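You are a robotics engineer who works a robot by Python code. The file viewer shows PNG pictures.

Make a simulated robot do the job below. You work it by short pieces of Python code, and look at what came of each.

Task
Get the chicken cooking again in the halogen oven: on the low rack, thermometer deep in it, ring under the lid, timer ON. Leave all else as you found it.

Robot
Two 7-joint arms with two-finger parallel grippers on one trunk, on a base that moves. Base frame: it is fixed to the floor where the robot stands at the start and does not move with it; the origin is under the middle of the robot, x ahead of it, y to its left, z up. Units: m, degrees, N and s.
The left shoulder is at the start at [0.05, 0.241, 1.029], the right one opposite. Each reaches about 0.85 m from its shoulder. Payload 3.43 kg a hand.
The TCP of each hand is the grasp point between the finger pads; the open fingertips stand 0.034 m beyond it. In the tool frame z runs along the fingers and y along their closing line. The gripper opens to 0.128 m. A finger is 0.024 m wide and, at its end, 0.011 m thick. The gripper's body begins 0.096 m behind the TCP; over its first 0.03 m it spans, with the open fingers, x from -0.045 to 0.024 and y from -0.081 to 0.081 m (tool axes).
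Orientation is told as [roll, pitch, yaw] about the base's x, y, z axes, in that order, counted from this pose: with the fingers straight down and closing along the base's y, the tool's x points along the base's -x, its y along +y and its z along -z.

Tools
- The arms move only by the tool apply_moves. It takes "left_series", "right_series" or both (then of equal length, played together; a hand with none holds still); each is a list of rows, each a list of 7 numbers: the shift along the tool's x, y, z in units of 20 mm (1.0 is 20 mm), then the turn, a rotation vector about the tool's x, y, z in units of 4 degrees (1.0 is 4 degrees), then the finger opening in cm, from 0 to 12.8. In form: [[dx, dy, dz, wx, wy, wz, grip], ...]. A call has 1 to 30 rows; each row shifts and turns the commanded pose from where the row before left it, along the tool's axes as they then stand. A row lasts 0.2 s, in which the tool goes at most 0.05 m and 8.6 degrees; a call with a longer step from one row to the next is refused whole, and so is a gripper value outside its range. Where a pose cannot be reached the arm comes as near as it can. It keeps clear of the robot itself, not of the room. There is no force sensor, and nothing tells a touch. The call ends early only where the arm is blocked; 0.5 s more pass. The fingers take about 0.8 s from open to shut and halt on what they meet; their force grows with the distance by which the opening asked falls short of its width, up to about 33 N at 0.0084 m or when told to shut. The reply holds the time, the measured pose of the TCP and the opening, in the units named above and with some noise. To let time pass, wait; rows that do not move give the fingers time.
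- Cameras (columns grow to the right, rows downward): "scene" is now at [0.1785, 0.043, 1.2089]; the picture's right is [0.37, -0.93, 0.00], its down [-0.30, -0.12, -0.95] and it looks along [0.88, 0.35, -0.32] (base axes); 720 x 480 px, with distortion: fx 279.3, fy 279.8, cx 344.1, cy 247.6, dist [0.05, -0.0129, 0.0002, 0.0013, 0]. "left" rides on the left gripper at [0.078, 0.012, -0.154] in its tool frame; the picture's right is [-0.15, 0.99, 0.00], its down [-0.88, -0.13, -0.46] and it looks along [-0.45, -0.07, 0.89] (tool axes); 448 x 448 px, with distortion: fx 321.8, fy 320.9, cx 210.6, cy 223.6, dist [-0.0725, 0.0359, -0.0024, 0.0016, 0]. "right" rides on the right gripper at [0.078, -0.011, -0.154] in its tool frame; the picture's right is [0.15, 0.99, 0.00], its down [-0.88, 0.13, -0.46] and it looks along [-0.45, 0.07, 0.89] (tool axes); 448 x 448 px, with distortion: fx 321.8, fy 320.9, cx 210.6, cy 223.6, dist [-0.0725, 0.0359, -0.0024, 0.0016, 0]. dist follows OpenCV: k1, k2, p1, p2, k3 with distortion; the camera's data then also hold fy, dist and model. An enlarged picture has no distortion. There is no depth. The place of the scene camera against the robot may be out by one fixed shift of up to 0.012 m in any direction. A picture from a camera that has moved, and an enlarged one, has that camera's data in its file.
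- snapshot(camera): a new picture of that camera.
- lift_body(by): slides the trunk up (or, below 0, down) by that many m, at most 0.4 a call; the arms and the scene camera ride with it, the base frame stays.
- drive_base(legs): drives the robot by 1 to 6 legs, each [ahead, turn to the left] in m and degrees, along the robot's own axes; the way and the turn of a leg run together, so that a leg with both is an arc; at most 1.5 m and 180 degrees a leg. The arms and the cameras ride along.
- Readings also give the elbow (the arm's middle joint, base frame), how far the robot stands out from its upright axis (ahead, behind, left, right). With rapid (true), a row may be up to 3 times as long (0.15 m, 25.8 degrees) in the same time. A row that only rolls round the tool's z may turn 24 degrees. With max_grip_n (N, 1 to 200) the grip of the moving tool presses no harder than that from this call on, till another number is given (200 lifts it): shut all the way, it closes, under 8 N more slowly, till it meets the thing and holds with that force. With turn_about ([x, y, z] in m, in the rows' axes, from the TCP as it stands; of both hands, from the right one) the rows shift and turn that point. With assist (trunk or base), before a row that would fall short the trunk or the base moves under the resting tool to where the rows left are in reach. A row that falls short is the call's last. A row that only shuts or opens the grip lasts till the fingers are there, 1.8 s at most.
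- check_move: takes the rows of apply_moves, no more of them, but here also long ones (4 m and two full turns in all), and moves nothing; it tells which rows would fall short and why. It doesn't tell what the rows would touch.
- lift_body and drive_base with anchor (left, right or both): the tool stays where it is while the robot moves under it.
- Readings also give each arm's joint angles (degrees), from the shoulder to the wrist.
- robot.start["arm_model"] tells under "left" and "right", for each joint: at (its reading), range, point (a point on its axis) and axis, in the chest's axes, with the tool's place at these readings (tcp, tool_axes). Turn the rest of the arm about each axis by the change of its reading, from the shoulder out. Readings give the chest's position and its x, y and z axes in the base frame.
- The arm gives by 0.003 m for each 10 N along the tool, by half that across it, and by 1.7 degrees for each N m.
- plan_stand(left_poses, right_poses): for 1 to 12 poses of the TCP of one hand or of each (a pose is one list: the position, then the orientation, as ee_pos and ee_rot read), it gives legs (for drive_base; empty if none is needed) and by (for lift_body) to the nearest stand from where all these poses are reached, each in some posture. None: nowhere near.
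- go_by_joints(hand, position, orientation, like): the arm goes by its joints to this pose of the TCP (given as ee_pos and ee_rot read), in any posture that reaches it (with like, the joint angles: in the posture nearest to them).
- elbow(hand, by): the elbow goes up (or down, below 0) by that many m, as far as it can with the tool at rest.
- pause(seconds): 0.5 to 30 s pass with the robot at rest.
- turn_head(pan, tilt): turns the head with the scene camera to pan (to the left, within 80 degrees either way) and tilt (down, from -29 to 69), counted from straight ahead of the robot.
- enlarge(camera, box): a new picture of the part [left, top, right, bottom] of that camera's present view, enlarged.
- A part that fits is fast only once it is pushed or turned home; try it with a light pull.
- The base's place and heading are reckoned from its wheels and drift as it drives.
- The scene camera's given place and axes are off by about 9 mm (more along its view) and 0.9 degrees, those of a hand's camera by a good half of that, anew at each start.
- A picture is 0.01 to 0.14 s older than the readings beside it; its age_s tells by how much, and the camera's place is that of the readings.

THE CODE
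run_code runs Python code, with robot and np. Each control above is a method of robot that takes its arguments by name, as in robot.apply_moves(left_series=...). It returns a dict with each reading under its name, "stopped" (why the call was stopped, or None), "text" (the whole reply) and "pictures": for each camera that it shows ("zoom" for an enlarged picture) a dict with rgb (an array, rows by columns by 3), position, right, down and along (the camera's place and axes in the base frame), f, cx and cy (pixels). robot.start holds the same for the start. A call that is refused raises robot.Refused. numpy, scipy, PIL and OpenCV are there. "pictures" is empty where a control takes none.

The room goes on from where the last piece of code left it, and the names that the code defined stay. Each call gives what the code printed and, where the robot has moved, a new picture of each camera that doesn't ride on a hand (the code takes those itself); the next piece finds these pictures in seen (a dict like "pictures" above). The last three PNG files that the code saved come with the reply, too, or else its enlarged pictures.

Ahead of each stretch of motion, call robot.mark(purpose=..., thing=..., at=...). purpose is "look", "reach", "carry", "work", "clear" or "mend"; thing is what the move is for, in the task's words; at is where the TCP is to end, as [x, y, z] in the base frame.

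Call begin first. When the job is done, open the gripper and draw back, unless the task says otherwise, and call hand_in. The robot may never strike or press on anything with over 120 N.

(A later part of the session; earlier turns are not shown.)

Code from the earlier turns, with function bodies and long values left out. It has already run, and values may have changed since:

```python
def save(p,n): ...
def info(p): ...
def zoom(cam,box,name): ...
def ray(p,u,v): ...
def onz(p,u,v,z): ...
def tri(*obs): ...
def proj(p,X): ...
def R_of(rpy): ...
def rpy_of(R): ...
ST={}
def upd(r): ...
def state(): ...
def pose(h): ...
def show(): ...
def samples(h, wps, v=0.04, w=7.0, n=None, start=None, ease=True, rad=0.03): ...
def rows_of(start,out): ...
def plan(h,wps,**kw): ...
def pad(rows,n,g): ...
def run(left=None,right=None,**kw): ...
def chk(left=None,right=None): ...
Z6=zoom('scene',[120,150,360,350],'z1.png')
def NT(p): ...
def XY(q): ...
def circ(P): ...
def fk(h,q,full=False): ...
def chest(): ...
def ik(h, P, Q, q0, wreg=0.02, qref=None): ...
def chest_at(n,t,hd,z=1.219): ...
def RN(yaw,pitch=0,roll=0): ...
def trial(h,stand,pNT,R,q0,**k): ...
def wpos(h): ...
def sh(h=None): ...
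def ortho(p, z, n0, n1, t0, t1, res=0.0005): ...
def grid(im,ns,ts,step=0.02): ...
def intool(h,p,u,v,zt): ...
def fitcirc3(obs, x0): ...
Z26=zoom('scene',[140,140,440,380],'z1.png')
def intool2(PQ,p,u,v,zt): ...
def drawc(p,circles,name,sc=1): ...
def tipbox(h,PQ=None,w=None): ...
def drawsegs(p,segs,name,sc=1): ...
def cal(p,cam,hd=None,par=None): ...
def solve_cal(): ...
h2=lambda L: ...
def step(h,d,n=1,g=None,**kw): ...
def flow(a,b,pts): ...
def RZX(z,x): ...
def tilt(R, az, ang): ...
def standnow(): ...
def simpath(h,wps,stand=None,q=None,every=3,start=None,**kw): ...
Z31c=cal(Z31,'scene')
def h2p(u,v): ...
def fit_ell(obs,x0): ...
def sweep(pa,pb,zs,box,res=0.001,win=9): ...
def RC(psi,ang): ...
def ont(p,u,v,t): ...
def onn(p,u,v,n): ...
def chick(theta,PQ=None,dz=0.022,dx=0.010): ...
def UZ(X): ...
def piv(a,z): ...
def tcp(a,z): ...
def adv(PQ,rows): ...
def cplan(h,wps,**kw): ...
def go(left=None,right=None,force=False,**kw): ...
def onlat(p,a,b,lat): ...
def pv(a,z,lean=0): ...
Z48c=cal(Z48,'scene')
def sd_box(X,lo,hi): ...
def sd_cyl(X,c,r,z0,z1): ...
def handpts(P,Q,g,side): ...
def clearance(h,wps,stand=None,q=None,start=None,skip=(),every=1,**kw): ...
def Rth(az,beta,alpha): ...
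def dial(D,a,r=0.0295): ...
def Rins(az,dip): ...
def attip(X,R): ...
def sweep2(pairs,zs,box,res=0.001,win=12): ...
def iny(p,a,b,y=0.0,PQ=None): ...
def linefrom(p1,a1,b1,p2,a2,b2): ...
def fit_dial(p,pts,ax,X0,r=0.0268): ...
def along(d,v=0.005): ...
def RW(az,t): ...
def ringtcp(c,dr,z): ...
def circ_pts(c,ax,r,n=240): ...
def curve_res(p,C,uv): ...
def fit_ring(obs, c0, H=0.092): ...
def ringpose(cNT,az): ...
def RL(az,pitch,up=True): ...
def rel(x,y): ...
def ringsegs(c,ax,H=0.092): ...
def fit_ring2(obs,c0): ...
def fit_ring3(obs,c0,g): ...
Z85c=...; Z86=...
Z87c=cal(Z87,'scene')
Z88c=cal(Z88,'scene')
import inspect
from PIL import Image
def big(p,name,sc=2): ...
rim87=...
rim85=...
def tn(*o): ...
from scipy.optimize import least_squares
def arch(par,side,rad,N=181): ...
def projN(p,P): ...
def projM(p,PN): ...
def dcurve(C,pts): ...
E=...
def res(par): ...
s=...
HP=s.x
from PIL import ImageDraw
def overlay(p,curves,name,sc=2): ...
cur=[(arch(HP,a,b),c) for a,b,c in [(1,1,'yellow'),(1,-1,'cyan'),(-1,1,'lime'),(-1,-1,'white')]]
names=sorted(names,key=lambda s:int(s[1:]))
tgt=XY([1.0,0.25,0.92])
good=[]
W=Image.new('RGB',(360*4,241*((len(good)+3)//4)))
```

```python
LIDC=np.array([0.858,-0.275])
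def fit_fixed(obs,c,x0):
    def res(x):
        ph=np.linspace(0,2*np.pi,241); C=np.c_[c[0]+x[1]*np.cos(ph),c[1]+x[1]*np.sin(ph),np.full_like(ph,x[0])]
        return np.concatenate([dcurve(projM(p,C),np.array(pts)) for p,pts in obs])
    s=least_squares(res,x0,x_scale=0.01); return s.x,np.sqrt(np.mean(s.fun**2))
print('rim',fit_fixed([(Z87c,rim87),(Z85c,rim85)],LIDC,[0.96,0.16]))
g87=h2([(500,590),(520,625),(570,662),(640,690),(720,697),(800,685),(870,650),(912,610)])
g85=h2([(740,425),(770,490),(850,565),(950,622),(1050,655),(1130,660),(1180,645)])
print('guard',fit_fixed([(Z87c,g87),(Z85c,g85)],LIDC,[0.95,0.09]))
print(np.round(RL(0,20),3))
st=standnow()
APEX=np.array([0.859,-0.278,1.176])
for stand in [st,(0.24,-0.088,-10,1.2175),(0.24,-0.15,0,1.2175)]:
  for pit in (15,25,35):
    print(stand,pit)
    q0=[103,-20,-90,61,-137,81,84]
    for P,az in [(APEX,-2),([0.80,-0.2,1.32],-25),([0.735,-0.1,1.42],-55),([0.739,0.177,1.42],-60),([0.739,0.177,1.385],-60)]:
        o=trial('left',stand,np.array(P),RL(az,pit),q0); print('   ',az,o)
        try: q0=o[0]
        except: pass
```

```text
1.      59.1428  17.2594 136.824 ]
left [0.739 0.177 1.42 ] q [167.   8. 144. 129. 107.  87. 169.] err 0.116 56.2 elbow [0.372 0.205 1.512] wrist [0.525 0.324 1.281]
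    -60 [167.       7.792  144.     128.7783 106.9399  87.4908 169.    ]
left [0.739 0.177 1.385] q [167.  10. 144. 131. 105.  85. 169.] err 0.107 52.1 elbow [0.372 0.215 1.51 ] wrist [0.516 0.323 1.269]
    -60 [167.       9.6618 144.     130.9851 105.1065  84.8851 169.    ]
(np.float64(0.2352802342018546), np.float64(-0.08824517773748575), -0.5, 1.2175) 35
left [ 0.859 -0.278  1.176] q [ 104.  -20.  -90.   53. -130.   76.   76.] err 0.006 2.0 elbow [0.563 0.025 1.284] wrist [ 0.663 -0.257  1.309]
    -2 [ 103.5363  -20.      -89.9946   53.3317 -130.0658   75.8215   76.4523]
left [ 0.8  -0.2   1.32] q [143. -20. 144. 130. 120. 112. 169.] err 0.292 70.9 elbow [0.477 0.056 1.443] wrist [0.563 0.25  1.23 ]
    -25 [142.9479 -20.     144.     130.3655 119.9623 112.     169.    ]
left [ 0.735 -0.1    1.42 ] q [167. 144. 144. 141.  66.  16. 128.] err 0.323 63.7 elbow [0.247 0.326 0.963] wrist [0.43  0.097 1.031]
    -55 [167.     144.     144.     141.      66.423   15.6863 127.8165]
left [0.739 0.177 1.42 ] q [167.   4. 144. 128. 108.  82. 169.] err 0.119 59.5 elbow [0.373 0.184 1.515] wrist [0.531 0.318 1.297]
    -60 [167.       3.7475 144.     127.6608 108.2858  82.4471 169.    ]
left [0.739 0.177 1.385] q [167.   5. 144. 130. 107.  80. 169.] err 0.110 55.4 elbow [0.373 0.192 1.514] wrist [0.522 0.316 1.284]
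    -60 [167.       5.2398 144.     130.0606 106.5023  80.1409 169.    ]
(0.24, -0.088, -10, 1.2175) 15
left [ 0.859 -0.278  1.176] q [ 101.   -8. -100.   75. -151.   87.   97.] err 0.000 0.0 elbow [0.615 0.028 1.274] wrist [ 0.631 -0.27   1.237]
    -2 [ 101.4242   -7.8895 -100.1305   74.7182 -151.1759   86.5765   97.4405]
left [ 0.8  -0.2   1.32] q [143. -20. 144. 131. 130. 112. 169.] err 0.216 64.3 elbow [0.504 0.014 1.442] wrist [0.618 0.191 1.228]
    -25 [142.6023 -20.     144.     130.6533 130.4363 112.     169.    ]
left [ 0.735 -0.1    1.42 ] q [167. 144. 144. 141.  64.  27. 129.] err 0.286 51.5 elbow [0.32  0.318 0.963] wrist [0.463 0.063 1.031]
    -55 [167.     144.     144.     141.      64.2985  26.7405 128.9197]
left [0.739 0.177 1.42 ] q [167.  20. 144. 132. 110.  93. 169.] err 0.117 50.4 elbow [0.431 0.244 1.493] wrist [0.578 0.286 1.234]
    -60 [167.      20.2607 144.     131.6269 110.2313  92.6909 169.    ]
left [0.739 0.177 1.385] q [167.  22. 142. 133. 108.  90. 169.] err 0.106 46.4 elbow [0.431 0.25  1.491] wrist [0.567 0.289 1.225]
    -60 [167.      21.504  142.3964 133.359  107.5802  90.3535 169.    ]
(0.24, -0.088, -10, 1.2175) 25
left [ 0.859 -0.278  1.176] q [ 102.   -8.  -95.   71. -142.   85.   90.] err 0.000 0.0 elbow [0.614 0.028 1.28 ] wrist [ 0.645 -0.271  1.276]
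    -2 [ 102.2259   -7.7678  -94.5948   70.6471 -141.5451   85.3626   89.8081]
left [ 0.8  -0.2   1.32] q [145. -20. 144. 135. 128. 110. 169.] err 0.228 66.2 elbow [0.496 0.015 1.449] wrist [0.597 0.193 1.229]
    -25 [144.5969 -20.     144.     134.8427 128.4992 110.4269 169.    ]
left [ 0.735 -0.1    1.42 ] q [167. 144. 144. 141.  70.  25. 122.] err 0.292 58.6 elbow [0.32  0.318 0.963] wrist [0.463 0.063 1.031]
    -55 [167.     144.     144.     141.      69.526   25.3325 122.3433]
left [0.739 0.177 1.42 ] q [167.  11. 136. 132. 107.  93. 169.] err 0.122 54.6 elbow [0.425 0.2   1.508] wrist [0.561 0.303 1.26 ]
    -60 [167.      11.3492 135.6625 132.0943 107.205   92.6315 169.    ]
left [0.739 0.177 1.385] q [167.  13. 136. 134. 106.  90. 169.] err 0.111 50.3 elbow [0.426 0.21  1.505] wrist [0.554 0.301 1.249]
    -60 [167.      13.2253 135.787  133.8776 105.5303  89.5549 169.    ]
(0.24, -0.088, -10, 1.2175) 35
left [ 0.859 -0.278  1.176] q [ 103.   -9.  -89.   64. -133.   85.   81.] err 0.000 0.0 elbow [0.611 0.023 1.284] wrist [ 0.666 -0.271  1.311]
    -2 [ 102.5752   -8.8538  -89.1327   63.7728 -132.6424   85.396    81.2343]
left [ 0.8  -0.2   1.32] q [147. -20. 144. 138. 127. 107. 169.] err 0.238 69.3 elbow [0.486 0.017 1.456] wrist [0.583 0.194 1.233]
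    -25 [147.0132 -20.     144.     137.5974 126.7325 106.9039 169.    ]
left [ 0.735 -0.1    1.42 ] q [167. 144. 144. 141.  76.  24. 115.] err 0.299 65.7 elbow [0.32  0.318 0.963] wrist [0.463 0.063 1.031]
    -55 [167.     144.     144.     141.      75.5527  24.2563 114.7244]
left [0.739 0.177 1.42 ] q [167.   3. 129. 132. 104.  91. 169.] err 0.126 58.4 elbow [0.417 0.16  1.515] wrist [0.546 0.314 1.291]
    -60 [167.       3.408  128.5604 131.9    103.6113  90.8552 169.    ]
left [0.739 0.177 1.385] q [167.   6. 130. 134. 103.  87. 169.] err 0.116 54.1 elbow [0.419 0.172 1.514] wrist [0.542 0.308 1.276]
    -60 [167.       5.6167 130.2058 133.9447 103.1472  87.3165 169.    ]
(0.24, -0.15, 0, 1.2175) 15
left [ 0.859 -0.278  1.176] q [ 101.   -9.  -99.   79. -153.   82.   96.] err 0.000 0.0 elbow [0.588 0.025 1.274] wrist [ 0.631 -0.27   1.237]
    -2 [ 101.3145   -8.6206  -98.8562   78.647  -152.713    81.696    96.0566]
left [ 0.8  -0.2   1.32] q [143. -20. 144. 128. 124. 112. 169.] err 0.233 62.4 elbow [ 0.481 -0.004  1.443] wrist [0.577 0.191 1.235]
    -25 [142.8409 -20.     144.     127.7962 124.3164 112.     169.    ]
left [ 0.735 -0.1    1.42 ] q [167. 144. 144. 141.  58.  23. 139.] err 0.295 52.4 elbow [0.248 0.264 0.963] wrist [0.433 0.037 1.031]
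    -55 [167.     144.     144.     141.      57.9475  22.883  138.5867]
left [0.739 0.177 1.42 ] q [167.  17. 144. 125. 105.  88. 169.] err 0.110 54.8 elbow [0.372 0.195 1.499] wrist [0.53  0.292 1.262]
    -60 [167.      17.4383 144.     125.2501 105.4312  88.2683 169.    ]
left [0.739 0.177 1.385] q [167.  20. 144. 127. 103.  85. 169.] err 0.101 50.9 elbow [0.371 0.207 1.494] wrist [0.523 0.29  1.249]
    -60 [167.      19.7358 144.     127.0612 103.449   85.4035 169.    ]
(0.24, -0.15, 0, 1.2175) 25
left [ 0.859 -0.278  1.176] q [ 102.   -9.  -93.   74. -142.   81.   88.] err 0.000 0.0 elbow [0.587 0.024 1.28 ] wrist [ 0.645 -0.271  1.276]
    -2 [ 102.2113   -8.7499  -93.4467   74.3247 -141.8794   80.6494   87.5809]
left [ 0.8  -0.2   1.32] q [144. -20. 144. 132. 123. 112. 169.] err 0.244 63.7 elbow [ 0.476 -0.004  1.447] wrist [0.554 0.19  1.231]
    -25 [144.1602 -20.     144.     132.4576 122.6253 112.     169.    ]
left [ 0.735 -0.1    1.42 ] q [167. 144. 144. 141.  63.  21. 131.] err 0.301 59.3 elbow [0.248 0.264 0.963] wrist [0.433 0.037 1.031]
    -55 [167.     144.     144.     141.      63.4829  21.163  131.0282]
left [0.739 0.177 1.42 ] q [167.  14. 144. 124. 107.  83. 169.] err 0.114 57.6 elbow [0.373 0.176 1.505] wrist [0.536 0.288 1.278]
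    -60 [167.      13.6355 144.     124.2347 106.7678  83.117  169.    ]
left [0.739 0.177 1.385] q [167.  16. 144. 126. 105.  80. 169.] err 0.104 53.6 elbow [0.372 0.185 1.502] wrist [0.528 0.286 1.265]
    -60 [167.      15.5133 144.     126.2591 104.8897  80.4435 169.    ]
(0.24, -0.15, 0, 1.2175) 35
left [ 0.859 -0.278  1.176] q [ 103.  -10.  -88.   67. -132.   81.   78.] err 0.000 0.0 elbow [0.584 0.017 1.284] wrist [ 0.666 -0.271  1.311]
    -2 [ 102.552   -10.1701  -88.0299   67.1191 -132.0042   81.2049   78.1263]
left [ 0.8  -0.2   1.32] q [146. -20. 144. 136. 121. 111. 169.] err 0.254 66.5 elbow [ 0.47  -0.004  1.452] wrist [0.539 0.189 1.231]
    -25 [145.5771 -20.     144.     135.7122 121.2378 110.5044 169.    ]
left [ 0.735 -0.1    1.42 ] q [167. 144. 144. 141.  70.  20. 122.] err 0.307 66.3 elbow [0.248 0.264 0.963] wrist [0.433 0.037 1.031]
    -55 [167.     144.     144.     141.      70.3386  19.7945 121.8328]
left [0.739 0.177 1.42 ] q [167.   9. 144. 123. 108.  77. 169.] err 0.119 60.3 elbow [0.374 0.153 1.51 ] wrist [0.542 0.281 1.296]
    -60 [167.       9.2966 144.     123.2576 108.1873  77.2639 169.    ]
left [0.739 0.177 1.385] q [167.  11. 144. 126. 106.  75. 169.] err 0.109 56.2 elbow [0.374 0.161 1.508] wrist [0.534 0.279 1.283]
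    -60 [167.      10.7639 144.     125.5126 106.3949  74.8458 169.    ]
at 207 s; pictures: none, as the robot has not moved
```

```python
print('rim',fit_fixed([(Z87c,rim87),(Z85c,rim85)],LIDC,[0.96,0.16]))
print('guard',fit_fixed([(Z87c,g87),(Z85c,g85)],LIDC,[0.95,0.09]))
for stand in [st,(0.238,-0.088,-8,1.2175)]:
  for pit in (15,25):
    print(np.round(stand,3),pit)
    q0=np.array([103,-20,-90,61,-137,81,84.])
    for P,az in [(APEX,-2),([0.85,-0.265,1.22],-8),([0.80,-0.2,1.32],-30),([0.735,-0.1,1.42],-55),([0.735,0.04,1.42],-60),([0.739,0.177,1.42],-60),([0.739,0.177,1.385],-60)]:
        q0=trial('left',stand,np.array(P),RL(az,pit),q0)
print(robot.start['arm_model']['left'].keys() if isinstance(robot.start['arm_model']['left'],dict) else robot.start['arm_model']['left'])
```

```text
rim (array([0.961 , 0.1591]), np.float64(2.04968160158184))
guard (array([0.9687, 0.0952]), np.float64(2.4289076883949017))
[ 0.235 -0.088 -0.5    1.218] 15
left [ 0.859 -0.278  1.176] q [  94.  -20.  -91.   62. -161.   80.   87.] err 0.000 0.1 elbow [0.57  0.025 1.236] wrist [ 0.631 -0.269  1.237]
left [ 0.85  -0.265  1.22 ] q [  98.  -12.  -87.   72. -157.   79.   83.] err 0.000 0.0 elbow [0.582 0.064 1.258] wrist [ 0.624 -0.233  1.281]
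left [ 0.8  -0.2   1.32] q [ 103.   13.  -74.   99. -140.   67.   65.] err 0.000 0.0 elbow [0.585 0.2   1.291] wrist [ 0.603 -0.086  1.381]
left [ 0.735 -0.1    1.42 ] q [ 98.  31. -47. 101. -99.  64.  22.] err 0.000 0.0 elbow [0.558 0.296 1.27 ] wrist [0.604 0.087 1.481]
left [0.735 0.04  1.42 ] q [ 89.  45. -32.  97. -78.  72.  -2.] err 0.000 0.0 elbow [0.516 0.362 1.229] wrist [0.621 0.237 1.481]
left [0.739 0.177 1.42 ] q [ 85.  54. -23.  83. -67.  84. -19.] err 0.000 0.0 elbow [0.477 0.398 1.22 ] wrist [0.625 0.374 1.481]
left [0.739 0.177 1.385] q [ 77.  58. -20.  89. -65.  80. -21.] err 0.000 0.0 elbow [0.461 0.409 1.196] wrist [0.625 0.374 1.446]
[ 0.235 -0.088 -0.5    1.218] 25
left [ 0.859 -0.278  1.176] q [  99.  -20.  -90.   58. -145.   78.   83.] err 0.002 0.8 elbow [0.567 0.025 1.262] wrist [ 0.644 -0.265  1.275]
left [ 0.85  -0.265  1.22 ] q [ 103.  -14.  -86.   66. -142.   78.   78.] err 0.000 0.0 elbow [0.575 0.057 1.285] wrist [ 0.638 -0.235  1.32 ]
left [ 0.8  -0.2   1.32] q [ 107.   10.  -72.   91. -125.   71.   57.] err 0.000 0.0 elbow [0.581 0.186 1.313] wrist [ 0.615 -0.093  1.42 ]
left [ 0.735 -0.1    1.42 ] q [104.  26. -48.  93. -93.  75.  18.] err 0.000 0.0 elbow [0.561 0.274 1.3  ] wrist [0.612 0.075 1.52 ]
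left [0.735 0.04  1.42 ] q [ 97.  41. -36.  90. -78.  83.  -2.] err 0.000 0.0 elbow [0.526 0.345 1.264] wrist [0.628 0.225 1.52 ]
left [0.739 0.177 1.42 ] q [ 96.  51. -30.  76. -70.  94. -18.] err 0.000 0.0 elbow [0.49  0.385 1.256] wrist [0.632 0.362 1.52 ]
left [0.739 0.177 1.385] q [ 88.  55. -29.  83. -68.  90. -19.] err 0.000 0.0 elbow [0.477 0.398 1.23 ] wrist [0.632 0.362 1.485]
[ 0.238 -0.088 -8.     1.218] 15
left [ 0.859 -0.278  1.176] q [ 101.  -11. -100.   72. -151.   85.   97.] err 0.000 0.0 elbow [0.604 0.027 1.273] wrist [ 0.631 -0.27   1.237]
left [ 0.85  -0.265  1.22 ] q [ 106.   -3.  -96.   82. -149.   82.   93.] err 0.000 0.0 elbow [0.611 0.067 1.299] wrist [ 0.624 -0.233  1.281]
left [ 0.8  -0.2   1.32] q [ 113.   24.  -85.  106. -135.   66.   75.] err 0.000 0.0 elbow [0.6   0.211 1.335] wrist [ 0.603 -0.086  1.381]
left [ 0.735 -0.1    1.42 ] q [109.  46. -60. 108. -93.  57.  28.] err 0.000 0.0 elbow [0.561 0.323 1.301] wrist [0.604 0.087 1.481]
left [0.735 0.04  1.42 ] q [ 99.  64. -47. 103. -67.  63.  -1.] err 0.000 0.0 elbow [0.501 0.394 1.254] wrist [0.621 0.237 1.481]
left [0.739 0.177 1.42 ] q [ 95.  75. -42.  89. -52.  75. -22.] err 0.000 0.0 elbow [0.451 0.425 1.241] wrist [0.625 0.374 1.481]
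left [0.739 0.177 1.385] q [ 89.  81. -44.  94. -47.  69. -27.] err 0.000 0.0 elbow [0.424 0.437 1.231] wrist [0.625 0.374 1.446]
[ 0.238 -0.088 -8.     1.218] 25
left [ 0.859 -0.278  1.176] q [ 102.  -11.  -94.   68. -142.   83.   89.] err 0.000 0.0 elbow [0.602 0.027 1.279] wrist [ 0.645 -0.271  1.276]
left [ 0.85  -0.265  1.22 ] q [ 106.   -4.  -91.   76. -138.   82.   84.] err 0.000 0.0 elbow [0.609 0.063 1.302] wrist [ 0.638 -0.235  1.32 ]
left [ 0.8  -0.2   1.32] q [ 111.   20.  -77.   99. -123.   73.   63.] err 0.000 0.0 elbow [0.606 0.194 1.33 ] wrist [ 0.615 -0.093  1.42 ]
left [ 0.735 -0.1    1.42 ] q [109.  38. -53.  99. -90.  73.  23.] err 0.000 0.0 elbow [0.58  0.288 1.31 ] wrist [0.612 0.075 1.52 ]
left [0.735 0.04  1.42 ] q [101.  55. -42.  96. -72.  80.   1.] err 0.000 0.0 elbow [0.535 0.363 1.269] wrist [0.628 0.225 1.52 ]
left [0.739 0.177 1.42 ] q [ 99.  66. -37.  82. -63.  92. -16.] err 0.000 0.0 elbow [0.493 0.4   1.256] wrist [0.632 0.362 1.52 ]
left [0.739 0.177 1.385] q [ 92.  71. -36.  89. -60.  86. -19.] err 0.000 0.0 elbow [0.47  0.416 1.237] wrist [0.632 0.362 1.485]
dict_keys(['at', 'range', 'point', 'axis', 'slides', 'tcp', 'tool_axes'])
at 207 s; pictures: none, as the robot has not moved
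```

```python
print(ST['stands out'], ST['left_joint angles'], ST['left_elbow'], ST['chest position'], ST['chest axes'])
am=robot.start['arm_model']['left']; print(am['range']); print(am['point']); print(am['axis'])
o=fk('left',np.array(ST['left_joint angles']),True)
for x in o: print(np.round(x,3))
print(chest(), chest_at(*st[:3]))
import linecache
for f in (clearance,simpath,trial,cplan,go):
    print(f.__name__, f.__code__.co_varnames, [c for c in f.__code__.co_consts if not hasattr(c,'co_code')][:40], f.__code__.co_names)
```

```text
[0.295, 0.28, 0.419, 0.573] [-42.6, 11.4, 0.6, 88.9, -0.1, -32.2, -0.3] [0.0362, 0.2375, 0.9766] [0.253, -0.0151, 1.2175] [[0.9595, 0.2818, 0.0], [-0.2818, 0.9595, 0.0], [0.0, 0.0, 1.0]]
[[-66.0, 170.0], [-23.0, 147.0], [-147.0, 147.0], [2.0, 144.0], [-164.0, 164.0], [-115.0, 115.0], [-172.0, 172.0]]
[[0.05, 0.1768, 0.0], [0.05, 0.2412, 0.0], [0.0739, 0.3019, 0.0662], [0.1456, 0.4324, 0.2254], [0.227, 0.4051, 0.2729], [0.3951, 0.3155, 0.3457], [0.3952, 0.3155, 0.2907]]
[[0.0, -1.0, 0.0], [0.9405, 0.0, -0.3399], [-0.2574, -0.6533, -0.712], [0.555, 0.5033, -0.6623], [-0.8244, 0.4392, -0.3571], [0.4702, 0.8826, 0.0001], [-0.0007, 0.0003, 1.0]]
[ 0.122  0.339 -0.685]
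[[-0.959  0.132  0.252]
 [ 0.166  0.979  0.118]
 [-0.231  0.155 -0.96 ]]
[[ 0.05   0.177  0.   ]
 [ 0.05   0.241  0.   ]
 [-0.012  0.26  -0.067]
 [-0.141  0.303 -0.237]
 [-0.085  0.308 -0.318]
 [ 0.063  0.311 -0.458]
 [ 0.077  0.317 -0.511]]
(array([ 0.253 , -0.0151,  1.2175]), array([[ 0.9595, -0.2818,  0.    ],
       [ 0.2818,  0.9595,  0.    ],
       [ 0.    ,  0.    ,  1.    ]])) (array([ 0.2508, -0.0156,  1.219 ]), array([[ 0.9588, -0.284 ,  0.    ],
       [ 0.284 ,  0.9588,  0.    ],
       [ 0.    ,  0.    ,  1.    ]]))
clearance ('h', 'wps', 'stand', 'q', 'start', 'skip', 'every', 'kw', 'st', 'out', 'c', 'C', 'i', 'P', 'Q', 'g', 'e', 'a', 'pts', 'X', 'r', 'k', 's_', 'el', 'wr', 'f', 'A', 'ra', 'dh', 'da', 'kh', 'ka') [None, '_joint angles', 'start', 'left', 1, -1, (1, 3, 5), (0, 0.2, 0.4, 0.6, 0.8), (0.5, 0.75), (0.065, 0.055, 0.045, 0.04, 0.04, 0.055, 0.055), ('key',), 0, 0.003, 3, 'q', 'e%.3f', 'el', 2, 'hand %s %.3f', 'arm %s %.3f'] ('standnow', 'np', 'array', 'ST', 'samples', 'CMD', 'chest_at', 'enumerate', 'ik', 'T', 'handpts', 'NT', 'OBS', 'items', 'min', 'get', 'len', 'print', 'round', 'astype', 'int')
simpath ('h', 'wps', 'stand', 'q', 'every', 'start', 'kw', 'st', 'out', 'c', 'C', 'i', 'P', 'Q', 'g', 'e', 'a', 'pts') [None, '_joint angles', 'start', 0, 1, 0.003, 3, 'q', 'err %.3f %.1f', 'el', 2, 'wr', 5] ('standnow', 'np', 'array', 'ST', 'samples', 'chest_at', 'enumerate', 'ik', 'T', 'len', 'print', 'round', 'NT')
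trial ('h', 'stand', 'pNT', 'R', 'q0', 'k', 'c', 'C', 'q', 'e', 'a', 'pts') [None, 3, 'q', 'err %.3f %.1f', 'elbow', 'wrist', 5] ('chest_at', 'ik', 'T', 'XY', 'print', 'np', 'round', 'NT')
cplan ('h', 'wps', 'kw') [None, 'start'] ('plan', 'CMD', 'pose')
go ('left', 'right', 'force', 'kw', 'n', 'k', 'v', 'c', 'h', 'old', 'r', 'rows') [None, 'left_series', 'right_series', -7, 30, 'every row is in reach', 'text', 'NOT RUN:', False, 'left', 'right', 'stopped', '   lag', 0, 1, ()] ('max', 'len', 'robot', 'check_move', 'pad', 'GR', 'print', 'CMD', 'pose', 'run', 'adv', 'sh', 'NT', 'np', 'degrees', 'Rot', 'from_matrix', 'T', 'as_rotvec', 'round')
at 207 s; pictures: none, as the robot has not moved
```

```python
from scipy.interpolate import CubicSpline, PchipInterpolator
from scipy.optimize import minimize
from scipy.spatial.transform import Rotation as Rot
def boxd(P,lo,hi):
    lo=np.array(lo);hi=np.array(hi)
    d=np.maximum(lo-P,P-hi); return np.linalg.norm(np.maximum(d,0),axis=-1)+np.minimum(d.max(-1),0)
def cyld(P,c,r,z0,z1):
    d=np.stack([np.linalg.norm(P[...,:2]-np.array(c),axis=-1)-r,np.maximum(z0-P[...,2],P[...,2]-z1)],-1)
    return np.linalg.norm(np.maximum(d,0),axis=-1)+np.minimum(d.max(-1),0)
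ENV={'cab':lambda P:boxd(P,(0.575,-2,0),(2,2,0.905)),'door':lambda P:boxd(P,(0.545,0.03,0.25),(2,0.47,0.78)),
     'sink':lambda P:boxd(P,(-2,0.58,0),(2,2,0.93)),'oven':lambda P:cyld(P,(0.739,0.177),0.175,0.9,1.18),
     'hR':lambda P:boxd(P,(0.61,-0.04,0.9),(0.81,0.03,1.075)),'hL':lambda P:boxd(P,(0.65,0.3,0.9),(0.87,0.41,1.075)),
     'cup':lambda P:boxd(P,(0.86,-0.015,1.29),(2,2,2.2)),'knob':lambda P:np.linalg.norm(P-np.array([0.845,0.02,1.37]),axis=-1)-0.022,
     'lid':lambda P:np.minimum(cyld(P,LIDC,0.17,0.9,1.0),cyld(P,LIDC,0.125,0.9,1.12)),
     'lidh':lambda P:np.hypot(np.hypot(P[...,0]-0.859,P[...,2]-1.061)-0.115,P[...,1]+0.278)-0.015}
c17,s17=np.cos(np.radians(17)),np.sin(np.radians(17)); M17=np.array([[c17,s17,0],[-s17,c17,0],[0,0,1]])
HPT=np.array([[0,s*0.04,0.034,0.008] for s in(1,-1)]+[[0,s*0.04,-0.03,0.014] for s in(1,-1)]+[[-0.01,s*0.05,-0.11,0.036] for s in(1,0,-1)]+[[0.075,0.01,-0.16,0.03],[0,0,-0.17,0.05]])
def body(h,q,stand):
    c,C=chest_at(*stand); p,R,pts=fk(h,np.array(q,float),True)
    H=p+HPT[:,:3]@R.T
    A=np.array([pts[3],pts[3]*.5+pts[1]*.5,pts[3]*.66+pts[5]*.34,pts[3]*.33+pts[5]*.67,pts[5]]); ra=np.array([0.06,0.055,0.045,0.045,0.055])
    L=np.vstack([H,A]); r=np.r_[HPT[:,3],ra]
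    W=(c+L@C.T)@M17.T
    return W,r,L,(c+C@p)@M17.T,C@R
def selfd(L,r):
    m=np.ones(len(L),bool); m[-4]=False
    tr=boxd(L,(-0.1,-0.11,-0.9),(0.13,0.11,0.05))-r
    kn=boxd(L,(-0.28,-0.13,-1.2),(0.295,0.13,-0.5))-r
    hd=np.linalg.norm(L-np.array([0.1,0,0.15]),axis=-1)-0.13-r
    return min(tr[m].min(),kn[m].min(),hd[m].min())
def qclear(q,stand,h='left',skip=()):
    W,r,L,p,R=body(h,q,stand)
    d={k:(f(W)-r).min() for k,f in ENV.items() if k not in skip}; d['self']=selfd(L,r)
    return d,p,R
ST1=(0.2353,-0.0882,-9,1.2175)
PRE=APEX+np.array([-0.085*np.cos(np.radians(20)),0.003,0.085*np.sin(np.radians(20))+0.01])
qpre=trial('left',ST1,PRE,RL(-2,20),np.array([101,-5,-97,88,-147,83,93.]))
q0=np.array(ST['left_joint angles'])
def curve(x,N=41):
    Q=np.vstack([q0,x.reshape(-1,7),qpre]); return CubicSpline(np.linspace(0,1,len(Q)),Q,bc_type='natural')(np.linspace(0,1,N))
lo=np.array([-60,-15,-140,10,-160,-110,-165]);hi=np.array([165,140,140,135,160,110,165])
def cost(x):
    Q=curve(x,25); c=0; Ps=[]
    for q in Q:
        d,p,R=qclear(q,ST1); Ps.append(p)
        for k,v in d.items():
            m=0.03 if k=='self' else (0.02 if k in('lidh','lid') else 0.06)
            c+=max(0,m-v)**2*3000
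        c+=((np.maximum(0,lo-q)+np.maximum(0,q-hi))**2).sum()*0.01
    c+=(np.diff(Q,axis=0)**2*np.array([1,1,1,1,.4,.6,.4])).sum()*24/57.3**2*0.3+(np.diff(np.array(Ps),axis=0)**2).sum()*24*2
    return c
x0=np.array([[-45,30,-25,120,-50,15,10],[0,35,-60,120,-90,40,30],[60,25,-85,110,-130,55,70]],float).ravel()
import time;t=time.time()
s=minimize(cost,x0,method='L-BFGS-B',options={'maxiter':60,'eps':0.05}); print(s.fun,time.time()-t); XU=s.x
for q in curve(XU,21):
    d,p,R=qclear(q,ST1); k=min((k for k in d if k!='self'),key=d.get)
    print(q.round().astype(int),p.round(2),'z',NT(R[:,2]).round(2),'x',NT(R[:,0]).round(2),k,round(d[k],3),'self',round(d['self'],3))
```

```text
left [ 0.779 -0.275  1.215] q [ 107.   -9.  -92.   84. -142.   98.   96.] err 0.000 0.0 elbow [0.599 0.03  1.305] wrist [ 0.557 -0.267  1.296]
31.780281079075657 56.343708515167236
[-43  11   1  89   0 -32   0] [0.41 0.23 0.53] z [ 0.27  0.08 -0.96] x [-0.92  0.31 -0.23] door 0.106 self 0.109
[-46  14  -3  90 -13 -22   0] [0.42 0.22 0.55] z [ 0.41  0.06 -0.91] x [-0.76  0.56 -0.31] door 0.083 self 0.106
[-49  17  -7  91 -25 -12   0] [0.42 0.2  0.56] z [ 0.52 -0.05 -0.85] x [-0.53  0.76 -0.37] door 0.069 self 0.097
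[-51  22 -10  93 -36  -4   0] [0.42 0.16 0.58] z [ 0.55 -0.21 -0.81] x [-0.25  0.88 -0.4 ] door 0.069 self 0.088
[-53  27 -13  97 -45   1   1] [0.41 0.13 0.61] z [ 0.53 -0.36 -0.77] x [ 0.04  0.91 -0.4 ] door 0.077 self 0.085
[-55  34 -16 102 -53   3   1] [0.41 0.11 0.64] z [ 0.48 -0.48 -0.73] x [ 0.3   0.88 -0.37] door 0.082 self 0.069
[-55  43 -19 110 -59   2   1] [0.42 0.1  0.68] z [ 0.45 -0.56 -0.7 ] x [ 0.52  0.8  -0.3 ] door 0.076 self 0.052
[-55  53 -21 119 -64  -2   1] [0.44 0.07 0.73] z [ 0.43 -0.63 -0.64] x [ 0.69  0.69 -0.22] door 0.063 self 0.029
[-52  59 -24 127 -69  -4   3] [0.45 0.04 0.79] z [ 0.42 -0.71 -0.56] x [ 0.8   0.59 -0.14] door 0.063 self 0.019
[-46  62 -28 134 -75  -4   6] [ 0.47 -0.    0.84] z [ 0.41 -0.8  -0.44] x [ 0.87  0.49 -0.08] oven 0.066 self 0.04
[-37  58 -32 136 -85   1  11] [ 0.47 -0.05  0.89] z [ 0.36 -0.88 -0.3 ] x [ 0.92  0.38 -0.02] oven 0.055 self 0.02
[-24  46 -38 134 -98  14  18] [ 0.48 -0.12  0.92] z [ 0.24 -0.95 -0.17] x [0.97 0.24 0.07] cab 0.057 self 0.017
[  -8   28  -45  128 -113   31   26] [ 0.48 -0.22  0.95] z [ 0.06 -0.99 -0.13] x [0.98 0.04 0.2 ] hR 0.043 self 0.029
[  10    8  -53  119 -129   50   36] [ 0.47 -0.32  0.98] z [-0.1  -0.97 -0.24] x [ 0.92 -0.19  0.35] cab 0.062 self 0.037
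[  28  -11  -60  110 -143   69   46] [ 0.46 -0.4   1.03] z [-0.11 -0.88 -0.46] x [ 0.79 -0.36  0.49] cab 0.067 self 0.029
[  45  -24  -67  102 -153   85   56] [ 0.45 -0.44  1.07] z [ 0.08 -0.77 -0.64] x [ 0.66 -0.44  0.61] hR 0.054 self 0.042
[  60  -31  -73   96 -158   95   65] [ 0.47 -0.44  1.09] z [ 0.36 -0.65 -0.67] x [ 0.56 -0.43  0.71] hR 0.04 self 0.028
[  73  -31  -78   92 -158  100   73] [ 0.52 -0.43  1.1 ] z [ 0.6  -0.52 -0.61] x [ 0.48 -0.38  0.79] hR 0.047 self 0.041
[  85  -26  -83   88 -155  101   81] [ 0.6  -0.4   1.12] z [ 0.78 -0.37 -0.51] x [ 0.42 -0.3   0.85] oven 0.056 self 0.054
[  96  -18  -88   86 -149  100   89] [ 0.69 -0.35  1.16] z [ 0.89 -0.2  -0.42] x [ 0.39 -0.18  0.9 ] lid 0.018 self 0.065
[ 107   -9  -92   84 -142   98   96] [ 0.78 -0.27  1.22] z [ 0.94 -0.03 -0.34] x [ 0.34 -0.01  0.94] lidh 0.029 self 0.08
at 207 s; pictures: none, as the robot has not moved
```

```python
qmid=trial('left',ST1,np.array([0.66,-0.10,1.32]),RL(-35,20),np.array([110,25,-80,110,-130,66,70.]))
def curve(x,N=41):
    Q=np.vstack([q0,x.reshape(-1,7),qmid]); return CubicSpline(np.linspace(0,1,len(Q)),Q,bc_type='natural')(np.linspace(0,1,N))
lo=np.array([-58,-5,-135,15,-155,-105,-160]);hi=np.array([160,135,135,132,155,100,160])
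def cost(x):
    Q=curve(x,21); c=0; Ps=[]
    for q in Q:
        d,p,R=qclear(q,ST1,skip=('lid','lidh','hR','knob')); Ps.append(p)
        for k,v in d.items():
            m=0.05 if k=='self' else 0.08
            c+=max(0,m-v)**2*3000
        c+=((np.maximum(0,lo-q)+np.maximum(0,q-hi))**2).sum()*0.03
    c+=(np.diff(Q,axis=0)**2*np.array([1,1,1,1,.4,.6,.4])).sum()*20/57.3**2*0.3+(np.diff(np.array(Ps),axis=0)**2).sum()*20*2
    return c
best=[]
for x0 in ([[-50,45,-10,110,-70,30,0],[0,85,-10,125,-80,60,0],[80,70,-50,120,-90,60,20]],):
    t=time.time()
    s=minimize(cost,np.array(x0,float).ravel()/30,method='L-BFGS-B',options={'maxiter':1}) if False else minimize(lambda y:cost(y*30),np.array(x0,float).ravel()/30,method='L-BFGS-B',options={'maxiter':60,'eps':0.002})
    print(s.fun,time.time()-t); XU=s.x*30
    for q in curve(XU,21):
        d,p,R=qclear(q,ST1); k=min((k for k in d if k!='self'),key=d.get); W=body('left',q,ST1)[0]
        print(q.round().astype(int),p.round(2),'z',NT(R[:,2]).round(2),'x',NT(R[:,0]).round(2),'el',W[-5].round(2),k,round(d[k],3),'self',round(d['self'],3))
```

```text
left [ 0.66 -0.1   1.32] q [ 118.   44.  -71.  136. -114.   78.   75.] err 0.000 0.0 elbow [0.556 0.31  1.335] wrist [0.478 0.027 1.401]
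104.11396175739725 23.862658500671387
[-43  11   1  89   0 -32   0] [0.41 0.23 0.53] z [ 0.27  0.08 -0.96] x [-0.92  0.31 -0.23] el [0.14 0.23 0.98] door 0.106 self 0.109
[-45  23  -6  80 -21  -9   0] [0.41 0.27 0.53] z [ 0.46  0.02 -0.89] x [-0.55  0.79 -0.27] el [0.16 0.29 1.  ] door 0.08 self 0.164
[-47  34 -12  72 -42  12   1] [0.36 0.27 0.53] z [ 0.37 -0.26 -0.89] x [ 0.02  0.96 -0.27] el [0.18 0.34 1.03] door 0.126 self 0.213
[-49  45 -18  68 -60  30   1] [0.26 0.3  0.55] z [-0.01 -0.43 -0.9 ] x [ 0.47  0.79 -0.38] el [0.2  0.38 1.05] sink 0.124 self 0.223
[-50  55 -24  68 -75  44   1] [0.17 0.36 0.59] z [-0.42 -0.38 -0.82] x [ 0.65  0.5  -0.57] el [0.23 0.41 1.08] sink 0.079 self 0.25
[-50  64 -29  74 -86  52   1] [0.14 0.4  0.65] z [-0.67 -0.23 -0.7 ] x [ 0.67  0.22 -0.71] el [0.27 0.43 1.11] sink 0.07 self 0.284
[-50  72 -34  87 -92  53   1] [0.15 0.39 0.68] z [-0.74 -0.14 -0.65] x [ 0.66 -0.05 -0.75] el [0.3  0.44 1.13] sink 0.092 self 0.271
[-47  78 -38 103 -94  49   1] [0.18 0.31 0.71] z [-0.71 -0.2  -0.68] x [ 0.7  -0.31 -0.64] el [0.33 0.45 1.15] sink 0.153 self 0.198
[-40  83 -41 121 -93  42   0] [0.24 0.19 0.75] z [-0.59 -0.38 -0.71] x [ 0.78 -0.47 -0.4 ] el [0.35 0.45 1.17] door 0.137 self 0.095
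[-29  85 -41 136 -90  34   0] [0.32 0.07 0.82] z [-0.4  -0.62 -0.68] x [ 0.86 -0.5  -0.05] el [0.36 0.45 1.17] oven 0.089 self 0.008
[-11  84 -37 146 -85  28   1] [ 0.43 -0.01  0.92] z [-0.15 -0.8  -0.58] x [ 0.83 -0.42  0.37] el [0.38 0.44 1.17] oven 0.041 self 0.019
[ 14  81 -31 147 -81  24   2] [ 0.55 -0.05  1.06] z [ 0.13 -0.91 -0.39] x [ 0.57 -0.26  0.78] el [0.4  0.44 1.17] oven -0.011 self 0.079
[ 43  76 -23 143 -78  24   4] [ 0.62 -0.06  1.27] z [ 0.31 -0.95 -0.05] x [ 0.09 -0.02  1.  ] el [0.44 0.43 1.17] oven 0.045 self 0.097
[ 73  70 -15 135 -76  26   7] [ 0.56 -0.01  1.5 ] z [ 0.25 -0.91  0.34] x [-0.37  0.23  0.9 ] el [0.48 0.41 1.2 ] oven 0.113 self 0.074
[100  63  -9 126 -75  31  12] [0.4  0.05 1.64] z [ 0.02 -0.82  0.57] x [-0.62  0.44  0.65] el [0.5  0.39 1.26] oven 0.106 self 0.121
[121  57  -8 119 -77  36  18] [0.27 0.09 1.68] z [-0.16 -0.77  0.62] x [-0.68  0.54  0.5 ] el [0.5  0.38 1.32] oven 0.132 self 0.176
[132  53 -13 116 -81  43  27] [0.24 0.07 1.68] z [-0.14 -0.81  0.58] x [-0.66  0.51  0.56] el [0.49 0.36 1.36] oven 0.144 self 0.18
[136  49 -23 118 -88  51  37] [0.3  0.01 1.67] z [ 0.08 -0.87  0.49] x [-0.57  0.36  0.74] el [0.49 0.35 1.38] oven 0.148 self 0.134
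[133  47 -37 122 -96  60  49] [ 0.43 -0.06  1.62] z [ 0.38 -0.88  0.29] x [-0.36  0.15  0.92] el [0.5  0.33 1.38] oven 0.141 self 0.06
[ 127   45  -53  129 -105   69   62] [ 0.57 -0.1   1.49] z [ 0.65 -0.76 -0.01] x [-0.04 -0.06  1.  ] el [0.53 0.32 1.36] oven 0.126 self 0.012
[ 118   44  -71  136 -114   78   75] [ 0.66 -0.1   1.32] z [ 0.77 -0.54 -0.34] x [ 0.28 -0.2   0.94] el [0.56 0.31 1.33] oven 0.103 self 0.013
at 207 s; pictures: none, as the robot has not moved
```

```python
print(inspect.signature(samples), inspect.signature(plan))
def RD(az,pit): return RL(az,pit,up=False)
def sim(h,wps,stand,q,start,every=2,skip=(),show=True,**kw):
    c,C=chest_at(*stand); q=np.array(q,float); out=[]
    S=samples(h,wps,start=start,**kw)
    for i,(P,Q,g) in enumerate(S):
        q,e,a,pts=ik(h,C.T@(P-c),C.T@Q,q)
        d,p,R=qclear(q,stand,h,skip); k=min((k for k in d if k!='self'),key=d.get); W=body(h,q,stand)[0]
        if show and (i%every==0 or i==len(S)-1): print(i,q.round().astype(int),'e%.3f'%e,p.round(2),'el',W[-5].round(2),k,round(d[k],3),'self',round(d['self'],3))
    return q
def poseat(h,q,stand):
    c,C=chest_at(*stand); p,R=fk(h,np.array(q,float))[:2]; return c+C@p,C@R
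P0=poseat('left',q0,ST1); print(NT(P0[0]))
PIT=25
PRE=APEX+np.array([-0.075,0.003,0.055])
wU=[(XY([0.45,0.38,0.76]),RD(20,68),11),(XY([0.54,0.46,1.04]),RD(10,38),9),(XY([0.64,0.36,1.30]),RD(-15,22),8),(XY([0.70,0.08,1.35]),RD(-35,20),8),(XY([0.74,-0.17,1.31]),RD(-20,PIT),8),(XY(PRE),RD(-2,PIT),8)]
q1=sim('left',wU,ST1,q0,P0,v=0.045,w=8)
wC=[(XY(APEX),RD(-2,PIT),8),(XY(APEX+[0,0,0.04]),RD(-2,PIT),0),(XY([0.79,-0.2,1.33]),RD(-30,PIT),0),(XY([0.735,-0.12,1.425]),RD(-58,PIT),0),(XY([0.739,0.177,1.425]),RD(-60,PIT),0),(XY([0.739,0.177,1.385]),RD(-60,PIT),0)]
q2=sim('left',wC,ST1,q1,(XY(PRE),RD(-2,PIT)),skip=('lid','lidh'),v=0.04,w=8)
```

```text
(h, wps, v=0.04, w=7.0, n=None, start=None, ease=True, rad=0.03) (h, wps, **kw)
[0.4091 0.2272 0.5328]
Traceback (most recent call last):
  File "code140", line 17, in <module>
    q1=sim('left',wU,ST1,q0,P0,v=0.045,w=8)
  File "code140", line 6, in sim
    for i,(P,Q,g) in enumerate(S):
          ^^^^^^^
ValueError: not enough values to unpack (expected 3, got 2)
at 207 s; pictures: none, as the robot has not moved
```

```python
S=samples('left',wU,start=P0,v=0.045,w=8); print(type(S),len(S),[type(x) for x in S]); print(S[0][:1] if len(S)==2 else S[0]); print(S[1] if len(S)==2 else '')
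```

```text
<class 'tuple'> 2 [<class 'tuple'>, <class 'list'>]
(array([0.3248, 0.3369, 0.5328]),)
[(array([0.3244, 0.3494, 0.5508]), array([[-0.969 , -0.0566,  0.2403],
       [-0.019 ,  0.9876,  0.1561],
       [-0.2462,  0.1467, -0.9581]]), 12.65726281046825), (array([0.3235, 0.3745, 0.5868]), array([[-0.9542, -0.1586,  0.2535],
       [-0.1189,  0.9791,  0.1652],
       [-0.2744,  0.1275, -0.9531]]), 12.37178843140475), (array([0.3226, 0.3996, 0.6229]), array([[-0.9287, -0.2586,  0.2656],
       [-0.2171,  0.9602,  0.1756],
       [-0.3005,  0.1054, -0.9479]]), 12.08631405234125), (array([0.3217, 0.4246, 0.6589]), array([[-0.8929, -0.3555,  0.2765],
       [-0.3128,  0.9312,  0.1873],
       [-0.324 ,  0.0808, -0.9426]]), 11.800839673277748), (array([0.3208, 0.4497, 0.6949]), array([[-0.847 , -0.4482,  0.2859],
       [-0.4047,  0.8923,  0.2001],
       [-0.3448,  0.0538, -0.9371]]), 11.515365294214249), (array([0.3199, 0.4748, 0.731 ]), array([[-0.7916, -0.5358,  0.2939],
       [-0.4919,  0.844 ,  0.2138],
       [-0.3626,  0.0247, -0.9316]]), 11.229890915150747), (array([0.321 , 0.4978, 0.7679]), array([[-0.7384, -0.598 ,  0.3118],
       [-0.5515,  0.8015,  0.2312],
       [-0.3882, -0.0012, -0.9216]]), 10.94389907524498), (array([0.33  , 0.5127, 0.8082]), array([[-0.7244, -0.5779,  0.3759],
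       [-0.5166,  0.8161,  0.259 ],
       [-0.4564, -0.0065, -0.8897]]), 10.655767038629453), (array([0.3391, 0.5275, 0.8485]), array([[-0.7053, -0.5571,  0.4384],
       [-0.4794,  0.8304,  0.2839],
       [-0.5222, -0.0099, -0.8528]]), 10.367635002013923), (array([0.3481, 0.5423, 0.8889]), array([[-0.6812, -0.5358,  0.4989],
       [-0.4402,  0.8443,  0.3057],
       [-0.585 , -0.0114, -0.811 ]]), 10.079502965398394), (array([0.3571, 0.5571, 0.9292]), array([[-0.6521, -0.5142,  0.5571],
       [-0.3992,  0.8576,  0.3242],
       [-0.6445, -0.011 , -0.7645]]), 9.791370928782865), (array([0.3661, 0.5719, 0.9695]), array([[-0.6183, -0.4923,  0.6127],
       [-0.3567,  0.8704,  0.3395],
       [-0.7004, -0.0086, -0.7137]]), 9.503238892167335), (array([0.3752, 0.5867, 1.0099]), array([[-0.58  , -0.4704,  0.6651],
       [-0.3129,  0.8825,  0.3512],
       [-0.7522, -0.0044, -0.659 ]]), 9.215106855551806), (array([0.3866, 0.5953, 1.0498]), array([[-0.5449, -0.4394,  0.7141],
       [-0.2685,  0.8983,  0.3478],
       [-0.7943, -0.0022, -0.6075]]), 8.962399081769359), (array([0.4051, 0.5854, 1.0883]), array([[-0.5282, -0.3805,  0.7591],
       [-0.2255,  0.9247,  0.3066],
       [-0.8186, -0.0093, -0.5743]]), 8.814038899834928), (array([0.4237, 0.5756, 1.1269]), array([[-0.5078, -0.3198,  0.7999],
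       [-0.1835,  0.9474,  0.2623],
       [-0.8417, -0.0136, -0.5397]]), 8.6656787179005), (array([0.4422, 0.5657, 1.1655]), array([[-0.4838, -0.2577,  0.8364],
       [-0.1427,  0.9661,  0.2151],
       [-0.8635, -0.0153, -0.5042]]), 8.517318535966071), (array([0.4607, 0.5559, 1.2041]), array([[-0.4564, -0.1945,  0.8683],
       [-0.1033,  0.9808,  0.1653],
       [-0.8838, -0.0143, -0.4677]]), 8.368958354031642), (array([0.4792, 0.546 , 1.2426]), array([[-0.4257, -0.1305,  0.8954],
       [-0.0656,  0.9914,  0.1133],
       [-0.9025, -0.0105, -0.4306]]), 8.220598172097214), (array([0.4978, 0.5362, 1.2812]), array([[-0.3919, -0.0662,  0.9176],
       [-0.0298,  0.9978,  0.0593],
       [-0.9195, -0.0041, -0.393 ]]), 8.072237990162783), (array([0.5176, 0.512 , 1.3039]), array([[-0.3721, -0.0079,  0.9282],
       [-0.0033,  1.    ,  0.0071],
       [-0.9282, -0.0004, -0.3721]]), 8.0), (array([0.5386, 0.4742, 1.3114]), array([[-0.3669,  0.0449,  0.9292],
       [ 0.0155,  0.999 , -0.0421],
       [-0.9301, -0.0011, -0.3672]]), 8.0), (array([0.5596, 0.4364, 1.319 ]), array([[-0.3607,  0.0974,  0.9276],
       [ 0.034 ,  0.9952, -0.0913],
       [-0.9321, -0.0014, -0.3623]]), 8.0), (array([0.5807, 0.3986, 1.3265]), array([[-0.3535,  0.1498,  0.9233],
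       [ 0.0521,  0.9887, -0.1404],
       [-0.934 , -0.0015, -0.3574]]), 8.0), (array([0.6017, 0.3608, 1.3341]), array([[-0.3454,  0.2017,  0.9165],
       [ 0.0699,  0.9795, -0.1892],
       [-0.9358, -0.0013, -0.3524]]), 8.0), (array([0.6227, 0.323 , 1.3416]), array([[-0.3364,  0.253 ,  0.9071],
       [ 0.0871,  0.9675, -0.2375],
       [-0.9377, -0.0008, -0.3475]]), 8.0), (array([0.6438, 0.2852, 1.3492]), array([[-0.3264,  0.3037,  0.8951],
       [ 0.1039,  0.9528, -0.2853],
       [-0.9395, -0.0001, -0.3425]]), 8.0), (array([0.6631, 0.2464, 1.3439]), array([[-0.3416,  0.2707,  0.9   ],
       [ 0.0946,  0.9627, -0.2536],
       [-0.9351, -0.0015, -0.3545]]), 8.0), (array([0.6821, 0.2074, 1.337 ]), array([[-0.3593,  0.2273,  0.9051],
       [ 0.0815,  0.9738, -0.2122],
       [-0.9296, -0.0025, -0.3684]]), 8.0), (array([0.7012, 0.1685, 1.3302]), array([[-0.3763,  0.1834,  0.9082],
       [ 0.0675,  0.983 , -0.1705],
       [-0.924 , -0.0029, -0.3823]]), 8.0), (array([0.7203, 0.1295, 1.3233]), array([[-0.3926,  0.1391,  0.9091],
       [ 0.0528,  0.9903, -0.1287],
       [-0.9182, -0.0025, -0.3961]]), 8.0), (array([0.7394, 0.0906, 1.3165]), array([[-0.4081,  0.0946,  0.908 ],
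       [ 0.0373,  0.9955, -0.0869],
       [-0.9122, -0.0016, -0.4098]]), 8.0), (array([0.7587, 0.0522, 1.3086]), array([[-0.4222,  0.0468,  0.9053],
       [ 0.0198,  0.9989, -0.0424],
       [-0.9063, -0.    , -0.4226]]), 8.0), (array([0.7817, 0.0245, 1.2836]), array([[-0.422 , -0.0527,  0.905 ],
       [-0.0223,  0.9986,  0.0478],
       [-0.9063, -0.    , -0.4226]]), 8.0), (array([ 0.8048, -0.0032,  1.2585]), array([[-0.4177, -0.1517,  0.8958],
       [-0.0641,  0.9884,  0.1375],
       [-0.9063, -0.    , -0.4226]]), 8.0), (array([ 0.8221, -0.0241,  1.2398]), array([[-0.4118, -0.225 ,  0.8831],
       [-0.0951,  0.9744,  0.2039],
       [-0.9063, -0.    , -0.4226]]), 8.0), (array([ 0.8301, -0.0338,  1.231 ]), array([[-0.4082, -0.2588,  0.8754],
       [-0.1094,  0.9659,  0.2346],
       [-0.9063,  0.    , -0.4226]]), 8.0)]
at 207 s; pictures: none, as the robot has not moved
```

```python
def sim(h,wps,stand,q,start,every=2,skip=(),show=True,**kw):
    c,C=chest_at(*stand); q=np.array(q,float); out=[]
    S=samples(h,wps,start=start,**kw)[1]
    for i,(P,Q,g) in enumerate(S):
        q,e,a,pts=ik(h,C.T@(P-c),C.T@Q,q)
        d,p,R=qclear(q,stand,h,skip); k=min((k for k in d if k!='self'),key=d.get); W=body(h,q,stand)[0]
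        if show and (i%every==0 or i==len(S)-1): print(i,q.round().astype(int),'e%.3f'%e,p.round(2),'el',W[-5].round(2),k,round(d[k],3),'self',round(d['self'],3))
    return q
q1=sim('left',wU,ST1,q0,P0,v=0.045,w=8)
q2=sim('left',wC,ST1,q1,(XY(PRE),RD(-2,PIT)),skip=('lid','lidh'),v=0.04,w=8)
```

```text
0 [-45  13   2  93   3 -34   1] e0.000 [0.41 0.24 0.55] el [0.14 0.24 0.99] door 0.106 self 0.121
2 [-54  17  11 108  14 -39   6] e0.000 [0.43 0.29 0.62] el [0.11 0.27 1.03] door 0.1 self 0.172
4 [-61  20  24 118  26 -45  12] e0.000 [0.44 0.34 0.69] el [0.1  0.29 1.06] door 0.081 self 0.2
6 [-63  17  40 125  40 -54  10] e0.000 [0.45 0.38 0.77] el [0.09 0.28 1.07] door 0.059 self 0.194
8 [-63  13  54 132  52 -57   0] e0.000 [0.48 0.41 0.85] el [0.08 0.27 1.07] door 0.047 self 0.184
10 [-63  15  68 134  66 -58  -6] e0.000 [0.5  0.43 0.93] el [0.08 0.28 1.08] cab 0.032 self 0.192
12 [-63  19  81 132  79 -59 -10] e0.000 [0.53 0.45 1.01] el [0.09 0.3  1.08] cab 0.076 self 0.212
14 [-62  26  91 132  90 -62 -10] e0.000 [0.56 0.44 1.09] el [0.11 0.33 1.09] hL 0.052 self 0.24
16 [-62  37 101 130  99 -66  -7] e0.000 [0.59 0.41 1.17] el [0.14 0.37 1.11] oven 0.046 self 0.277
18 [-62  49 110 125 105 -69  -4] e0.000 [0.62 0.38 1.24] el [0.19 0.41 1.14] oven 0.042 self 0.318
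20 [-63  61 115 122 108 -70   0] e0.000 [0.64 0.34 1.3 ] el [0.24 0.44 1.16] oven 0.103 self 0.302
22 [-63  70 116 128 105 -68  11] e0.000 [0.66 0.25 1.32] el [0.29 0.45 1.19] oven 0.119 self 0.246
24 [-63  83 116 131 100 -66  23] e0.000 [0.68 0.17 1.33] el [0.35 0.45 1.22] oven 0.119 self 0.198
26 [-63  98 114 130  93 -64  33] e0.000 [0.7  0.08 1.35] el [0.42 0.43 1.25] knob 0.099 self 0.161
28 [-62 118 109 131  75 -72  57] e0.000 [ 0.71 -0.    1.34] el [0.5  0.38 1.3 ] knob 0.066 self 0.106
30 [-61 139 103 125  64 -81  73] e0.000 [ 0.73 -0.09  1.32] el [0.56 0.29 1.34] cup 0.093 self 0.045
32 [-55 144  90 121  60 -67  81] e0.034 [ 0.74 -0.14  1.31] el [0.56 0.27 1.37] oven 0.112 self 0.049
34 [-63 144  86 120  49 -61  89] e0.084 [ 0.77 -0.15  1.26] el [0.58 0.27 1.34] oven 0.079 self 0.077
36 [-63 144  81 120  46 -55  93] e0.116 [ 0.78 -0.16  1.24] el [0.58 0.27 1.33] oven 0.068 self 0.093
Traceback (most recent call last):
  File "code142", line 10, in <module>
    q2=sim('left',wC,ST1,q1,(XY(PRE),RD(-2,PIT)),skip=('lid','lidh'),v=0.04,w=8)
                  ^^
NameError: name 'wC' is not defined
at 207 s; pictures: none, as the robot has not moved
```

```python
ST2=(0.175,-0.085,-7,1.2175)
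P0=poseat('left',q0,ST2); print(NT(P0[0]))
wU=[(XY([0.43,0.30,0.70]),RD(0,60),11),(XY([0.47,0.40,0.88]),RD(15,40),10),(XY([0.56,0.47,1.06]),RD(15,10),9),(XY([0.66,0.40,1.28]),RD(-5,-5),8),(XY([0.70,0.10,1.35]),RD(-30,10),8),(XY([0.74,-0.17,1.31]),RD(-20,PIT),8),(XY(PRE),RD(-2,PIT),8)]
q1=sim('left',wU,ST2,q0,P0,v=0.045,w=8)
wC=[(XY(APEX),RD(-2,PIT),8),(XY(APEX+[0,0,0.04]),RD(-2,PIT),0),(XY([0.79,-0.2,1.33]),RD(-30,PIT),0),(XY([0.735,-0.12,1.425]),RD(-58,PIT),0),(XY([0.739,0.177,1.425]),RD(-60,PIT),0),(XY([0.739,0.177,1.385]),RD(-60,PIT),0)]
q2=sim('left',wC,ST2,[100,-5,-90,80,38,-85,90],(XY(PRE),RD(-2,PIT)),skip=('lid','lidh'),v=0.04,w=8)
```

```text
[0.3377 0.2363 0.5328]
0 [-44  13   2  93   3 -33   0] e0.000 [0.35 0.24 0.55] el [0.07 0.24 0.99] door 0.171 self 0.118
2 [-51  20   7 107  15 -34   4] e0.000 [0.39 0.27 0.62] el [0.05 0.28 1.02] door 0.131 self 0.155
4 [-57  25  16 117  26 -34   8] e0.000 [0.43 0.3  0.7 ] el [0.05 0.31 1.05] door 0.092 self 0.204
6 [-63  22  28 125  32 -33   7] e0.000 [0.45 0.34 0.77] el [0.03 0.3  1.07] door 0.066 self 0.211
8 [-63  15  42 131  42 -35   1] e0.000 [0.46 0.38 0.85] el [0.01 0.27 1.07] door 0.058 self 0.189
10 [-63  16  51 134  48 -31   3] e0.000 [0.49 0.42 0.92] el [0.01 0.28 1.07] cab 0.039 self 0.195
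12 [-61  20  58 132  54 -25   3] e0.000 [0.53 0.44 0.99] el [0.03 0.3  1.07] cab 0.07 self 0.21
14 [-57  26  63 130  57 -20   3] e0.000 [0.56 0.47 1.07] el [0.05 0.33 1.06] hL 0.043 self 0.232
16 [-58  36  70 130  65 -21   5] e0.000 [0.6  0.44 1.15] el [0.08 0.37 1.08] hL 0.061 self 0.27
18 [-57  46  77 128  74 -22   5] e0.000 [0.63 0.42 1.22] el [0.12 0.4  1.1 ] oven 0.05 self 0.309
20 [-55  57  82 125  80 -25   6] e0.000 [0.66 0.38 1.28] el [0.16 0.43 1.13] oven 0.091 self 0.342
22 [-53  66  84 130  74 -33  20] e0.000 [0.67 0.3  1.3 ] el [0.21 0.45 1.15] oven 0.082 self 0.299
24 [-52  79  85 132  72 -40  31] e0.000 [0.69 0.21 1.32] el [0.26 0.46 1.19] oven 0.068 self 0.251
26 [-51  95  87 129  73 -44  39] e0.000 [0.7  0.13 1.34] el [0.33 0.45 1.25] oven 0.085 self 0.211
28 [-51 112  86 127  64 -51  57] e0.000 [0.71 0.04 1.34] el [0.39 0.41 1.3 ] knob 0.074 self 0.154
30 [-52 133  86 121  59 -61  71] e0.000 [ 0.72 -0.04  1.33] el [0.46 0.34 1.35] knob 0.072 self 0.101
32 [-59 144  90 113  57 -64  74] e0.020 [ 0.73 -0.11  1.31] el [0.5  0.29 1.35] cup 0.103 self 0.092
34 [-63 144  86 113  50 -54  80] e0.072 [ 0.74 -0.13  1.28] el [0.51 0.28 1.34] oven 0.084 self 0.111
36 [-63 144  79 113  45 -47  89] e0.127 [ 0.75 -0.14  1.24] el [0.51 0.28 1.33] oven 0.063 self 0.128
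37 [-63 144  78 113  44 -46  90] e0.139 [ 0.75 -0.14  1.24] el [0.51 0.28 1.33] oven 0.06 self 0.132
0 [104 -13 -89  63  39 -84  82] e0.000 [ 0.8  -0.28  1.22] el [0.53 0.03 1.29] oven 0.079 self 0.103
2 [ 99 -17 -92  46  37 -72  78] e0.000 [ 0.86 -0.28  1.18] el [0.53 0.   1.26] oven 0.069 self 0.101
4 [105  -6 -87  63  42 -73  72] e0.000 [ 0.84 -0.26  1.25] el [0.54 0.06 1.3 ] oven 0.07 self 0.129
6 [108  11 -80  81  52 -69  60] e0.000 [ 0.81 -0.22  1.3 ] el [0.55 0.15 1.32] oven 0.08 self 0.146
8 [109  23 -71  88  68 -65  40] e0.000 [ 0.77 -0.17  1.36] el [0.54 0.22 1.32] oven 0.084 self 0.164
10 [109  30 -60  84  89 -67  15] e0.000 [ 0.74 -0.13  1.41] el [0.53 0.25 1.32] oven 0.084 self 0.211
12 [107  38 -54  84  98 -72   3] e0.000 [ 0.74 -0.06  1.43] el [0.51 0.29 1.3 ] knob 0.081 self 0.231
14 [105  46 -50  82 105 -77  -5] e0.000 [0.74 0.02 1.42] el [0.49 0.33 1.29] knob 0.041 self 0.258
16 [104  52 -46  77 110 -83 -15] e0.000 [0.74 0.1  1.42] el [0.47 0.36 1.28] cup 0.064 self 0.296
18 [105  56 -45  67 113 -91 -25] e0.000 [0.74 0.17 1.42] el [0.46 0.37 1.28] cup 0.063 self 0.323
20 [ 97  61 -44  74 116 -86 -26] e0.000 [0.74 0.18 1.39] el [0.44 0.39 1.25] cup 0.063 self 0.339
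at 207 s; pictures: none, as the robot has not moved
```

```python
rows=plan('left',wU+wC,start=P0,v=0.1,w=16,ease=False); print(len(rows))
r=robot.check_move(left_series=rows); print(r['text'])
rows=plan('left',wU,start=P0,v=0.06,w=12,ease=False); print(len(rows))
r=robot.check_move(left_series=rows); print(r['text'])
```

```text
25
every row is in reach
27
every row is in reach
at 207 s; pictures: scene
```

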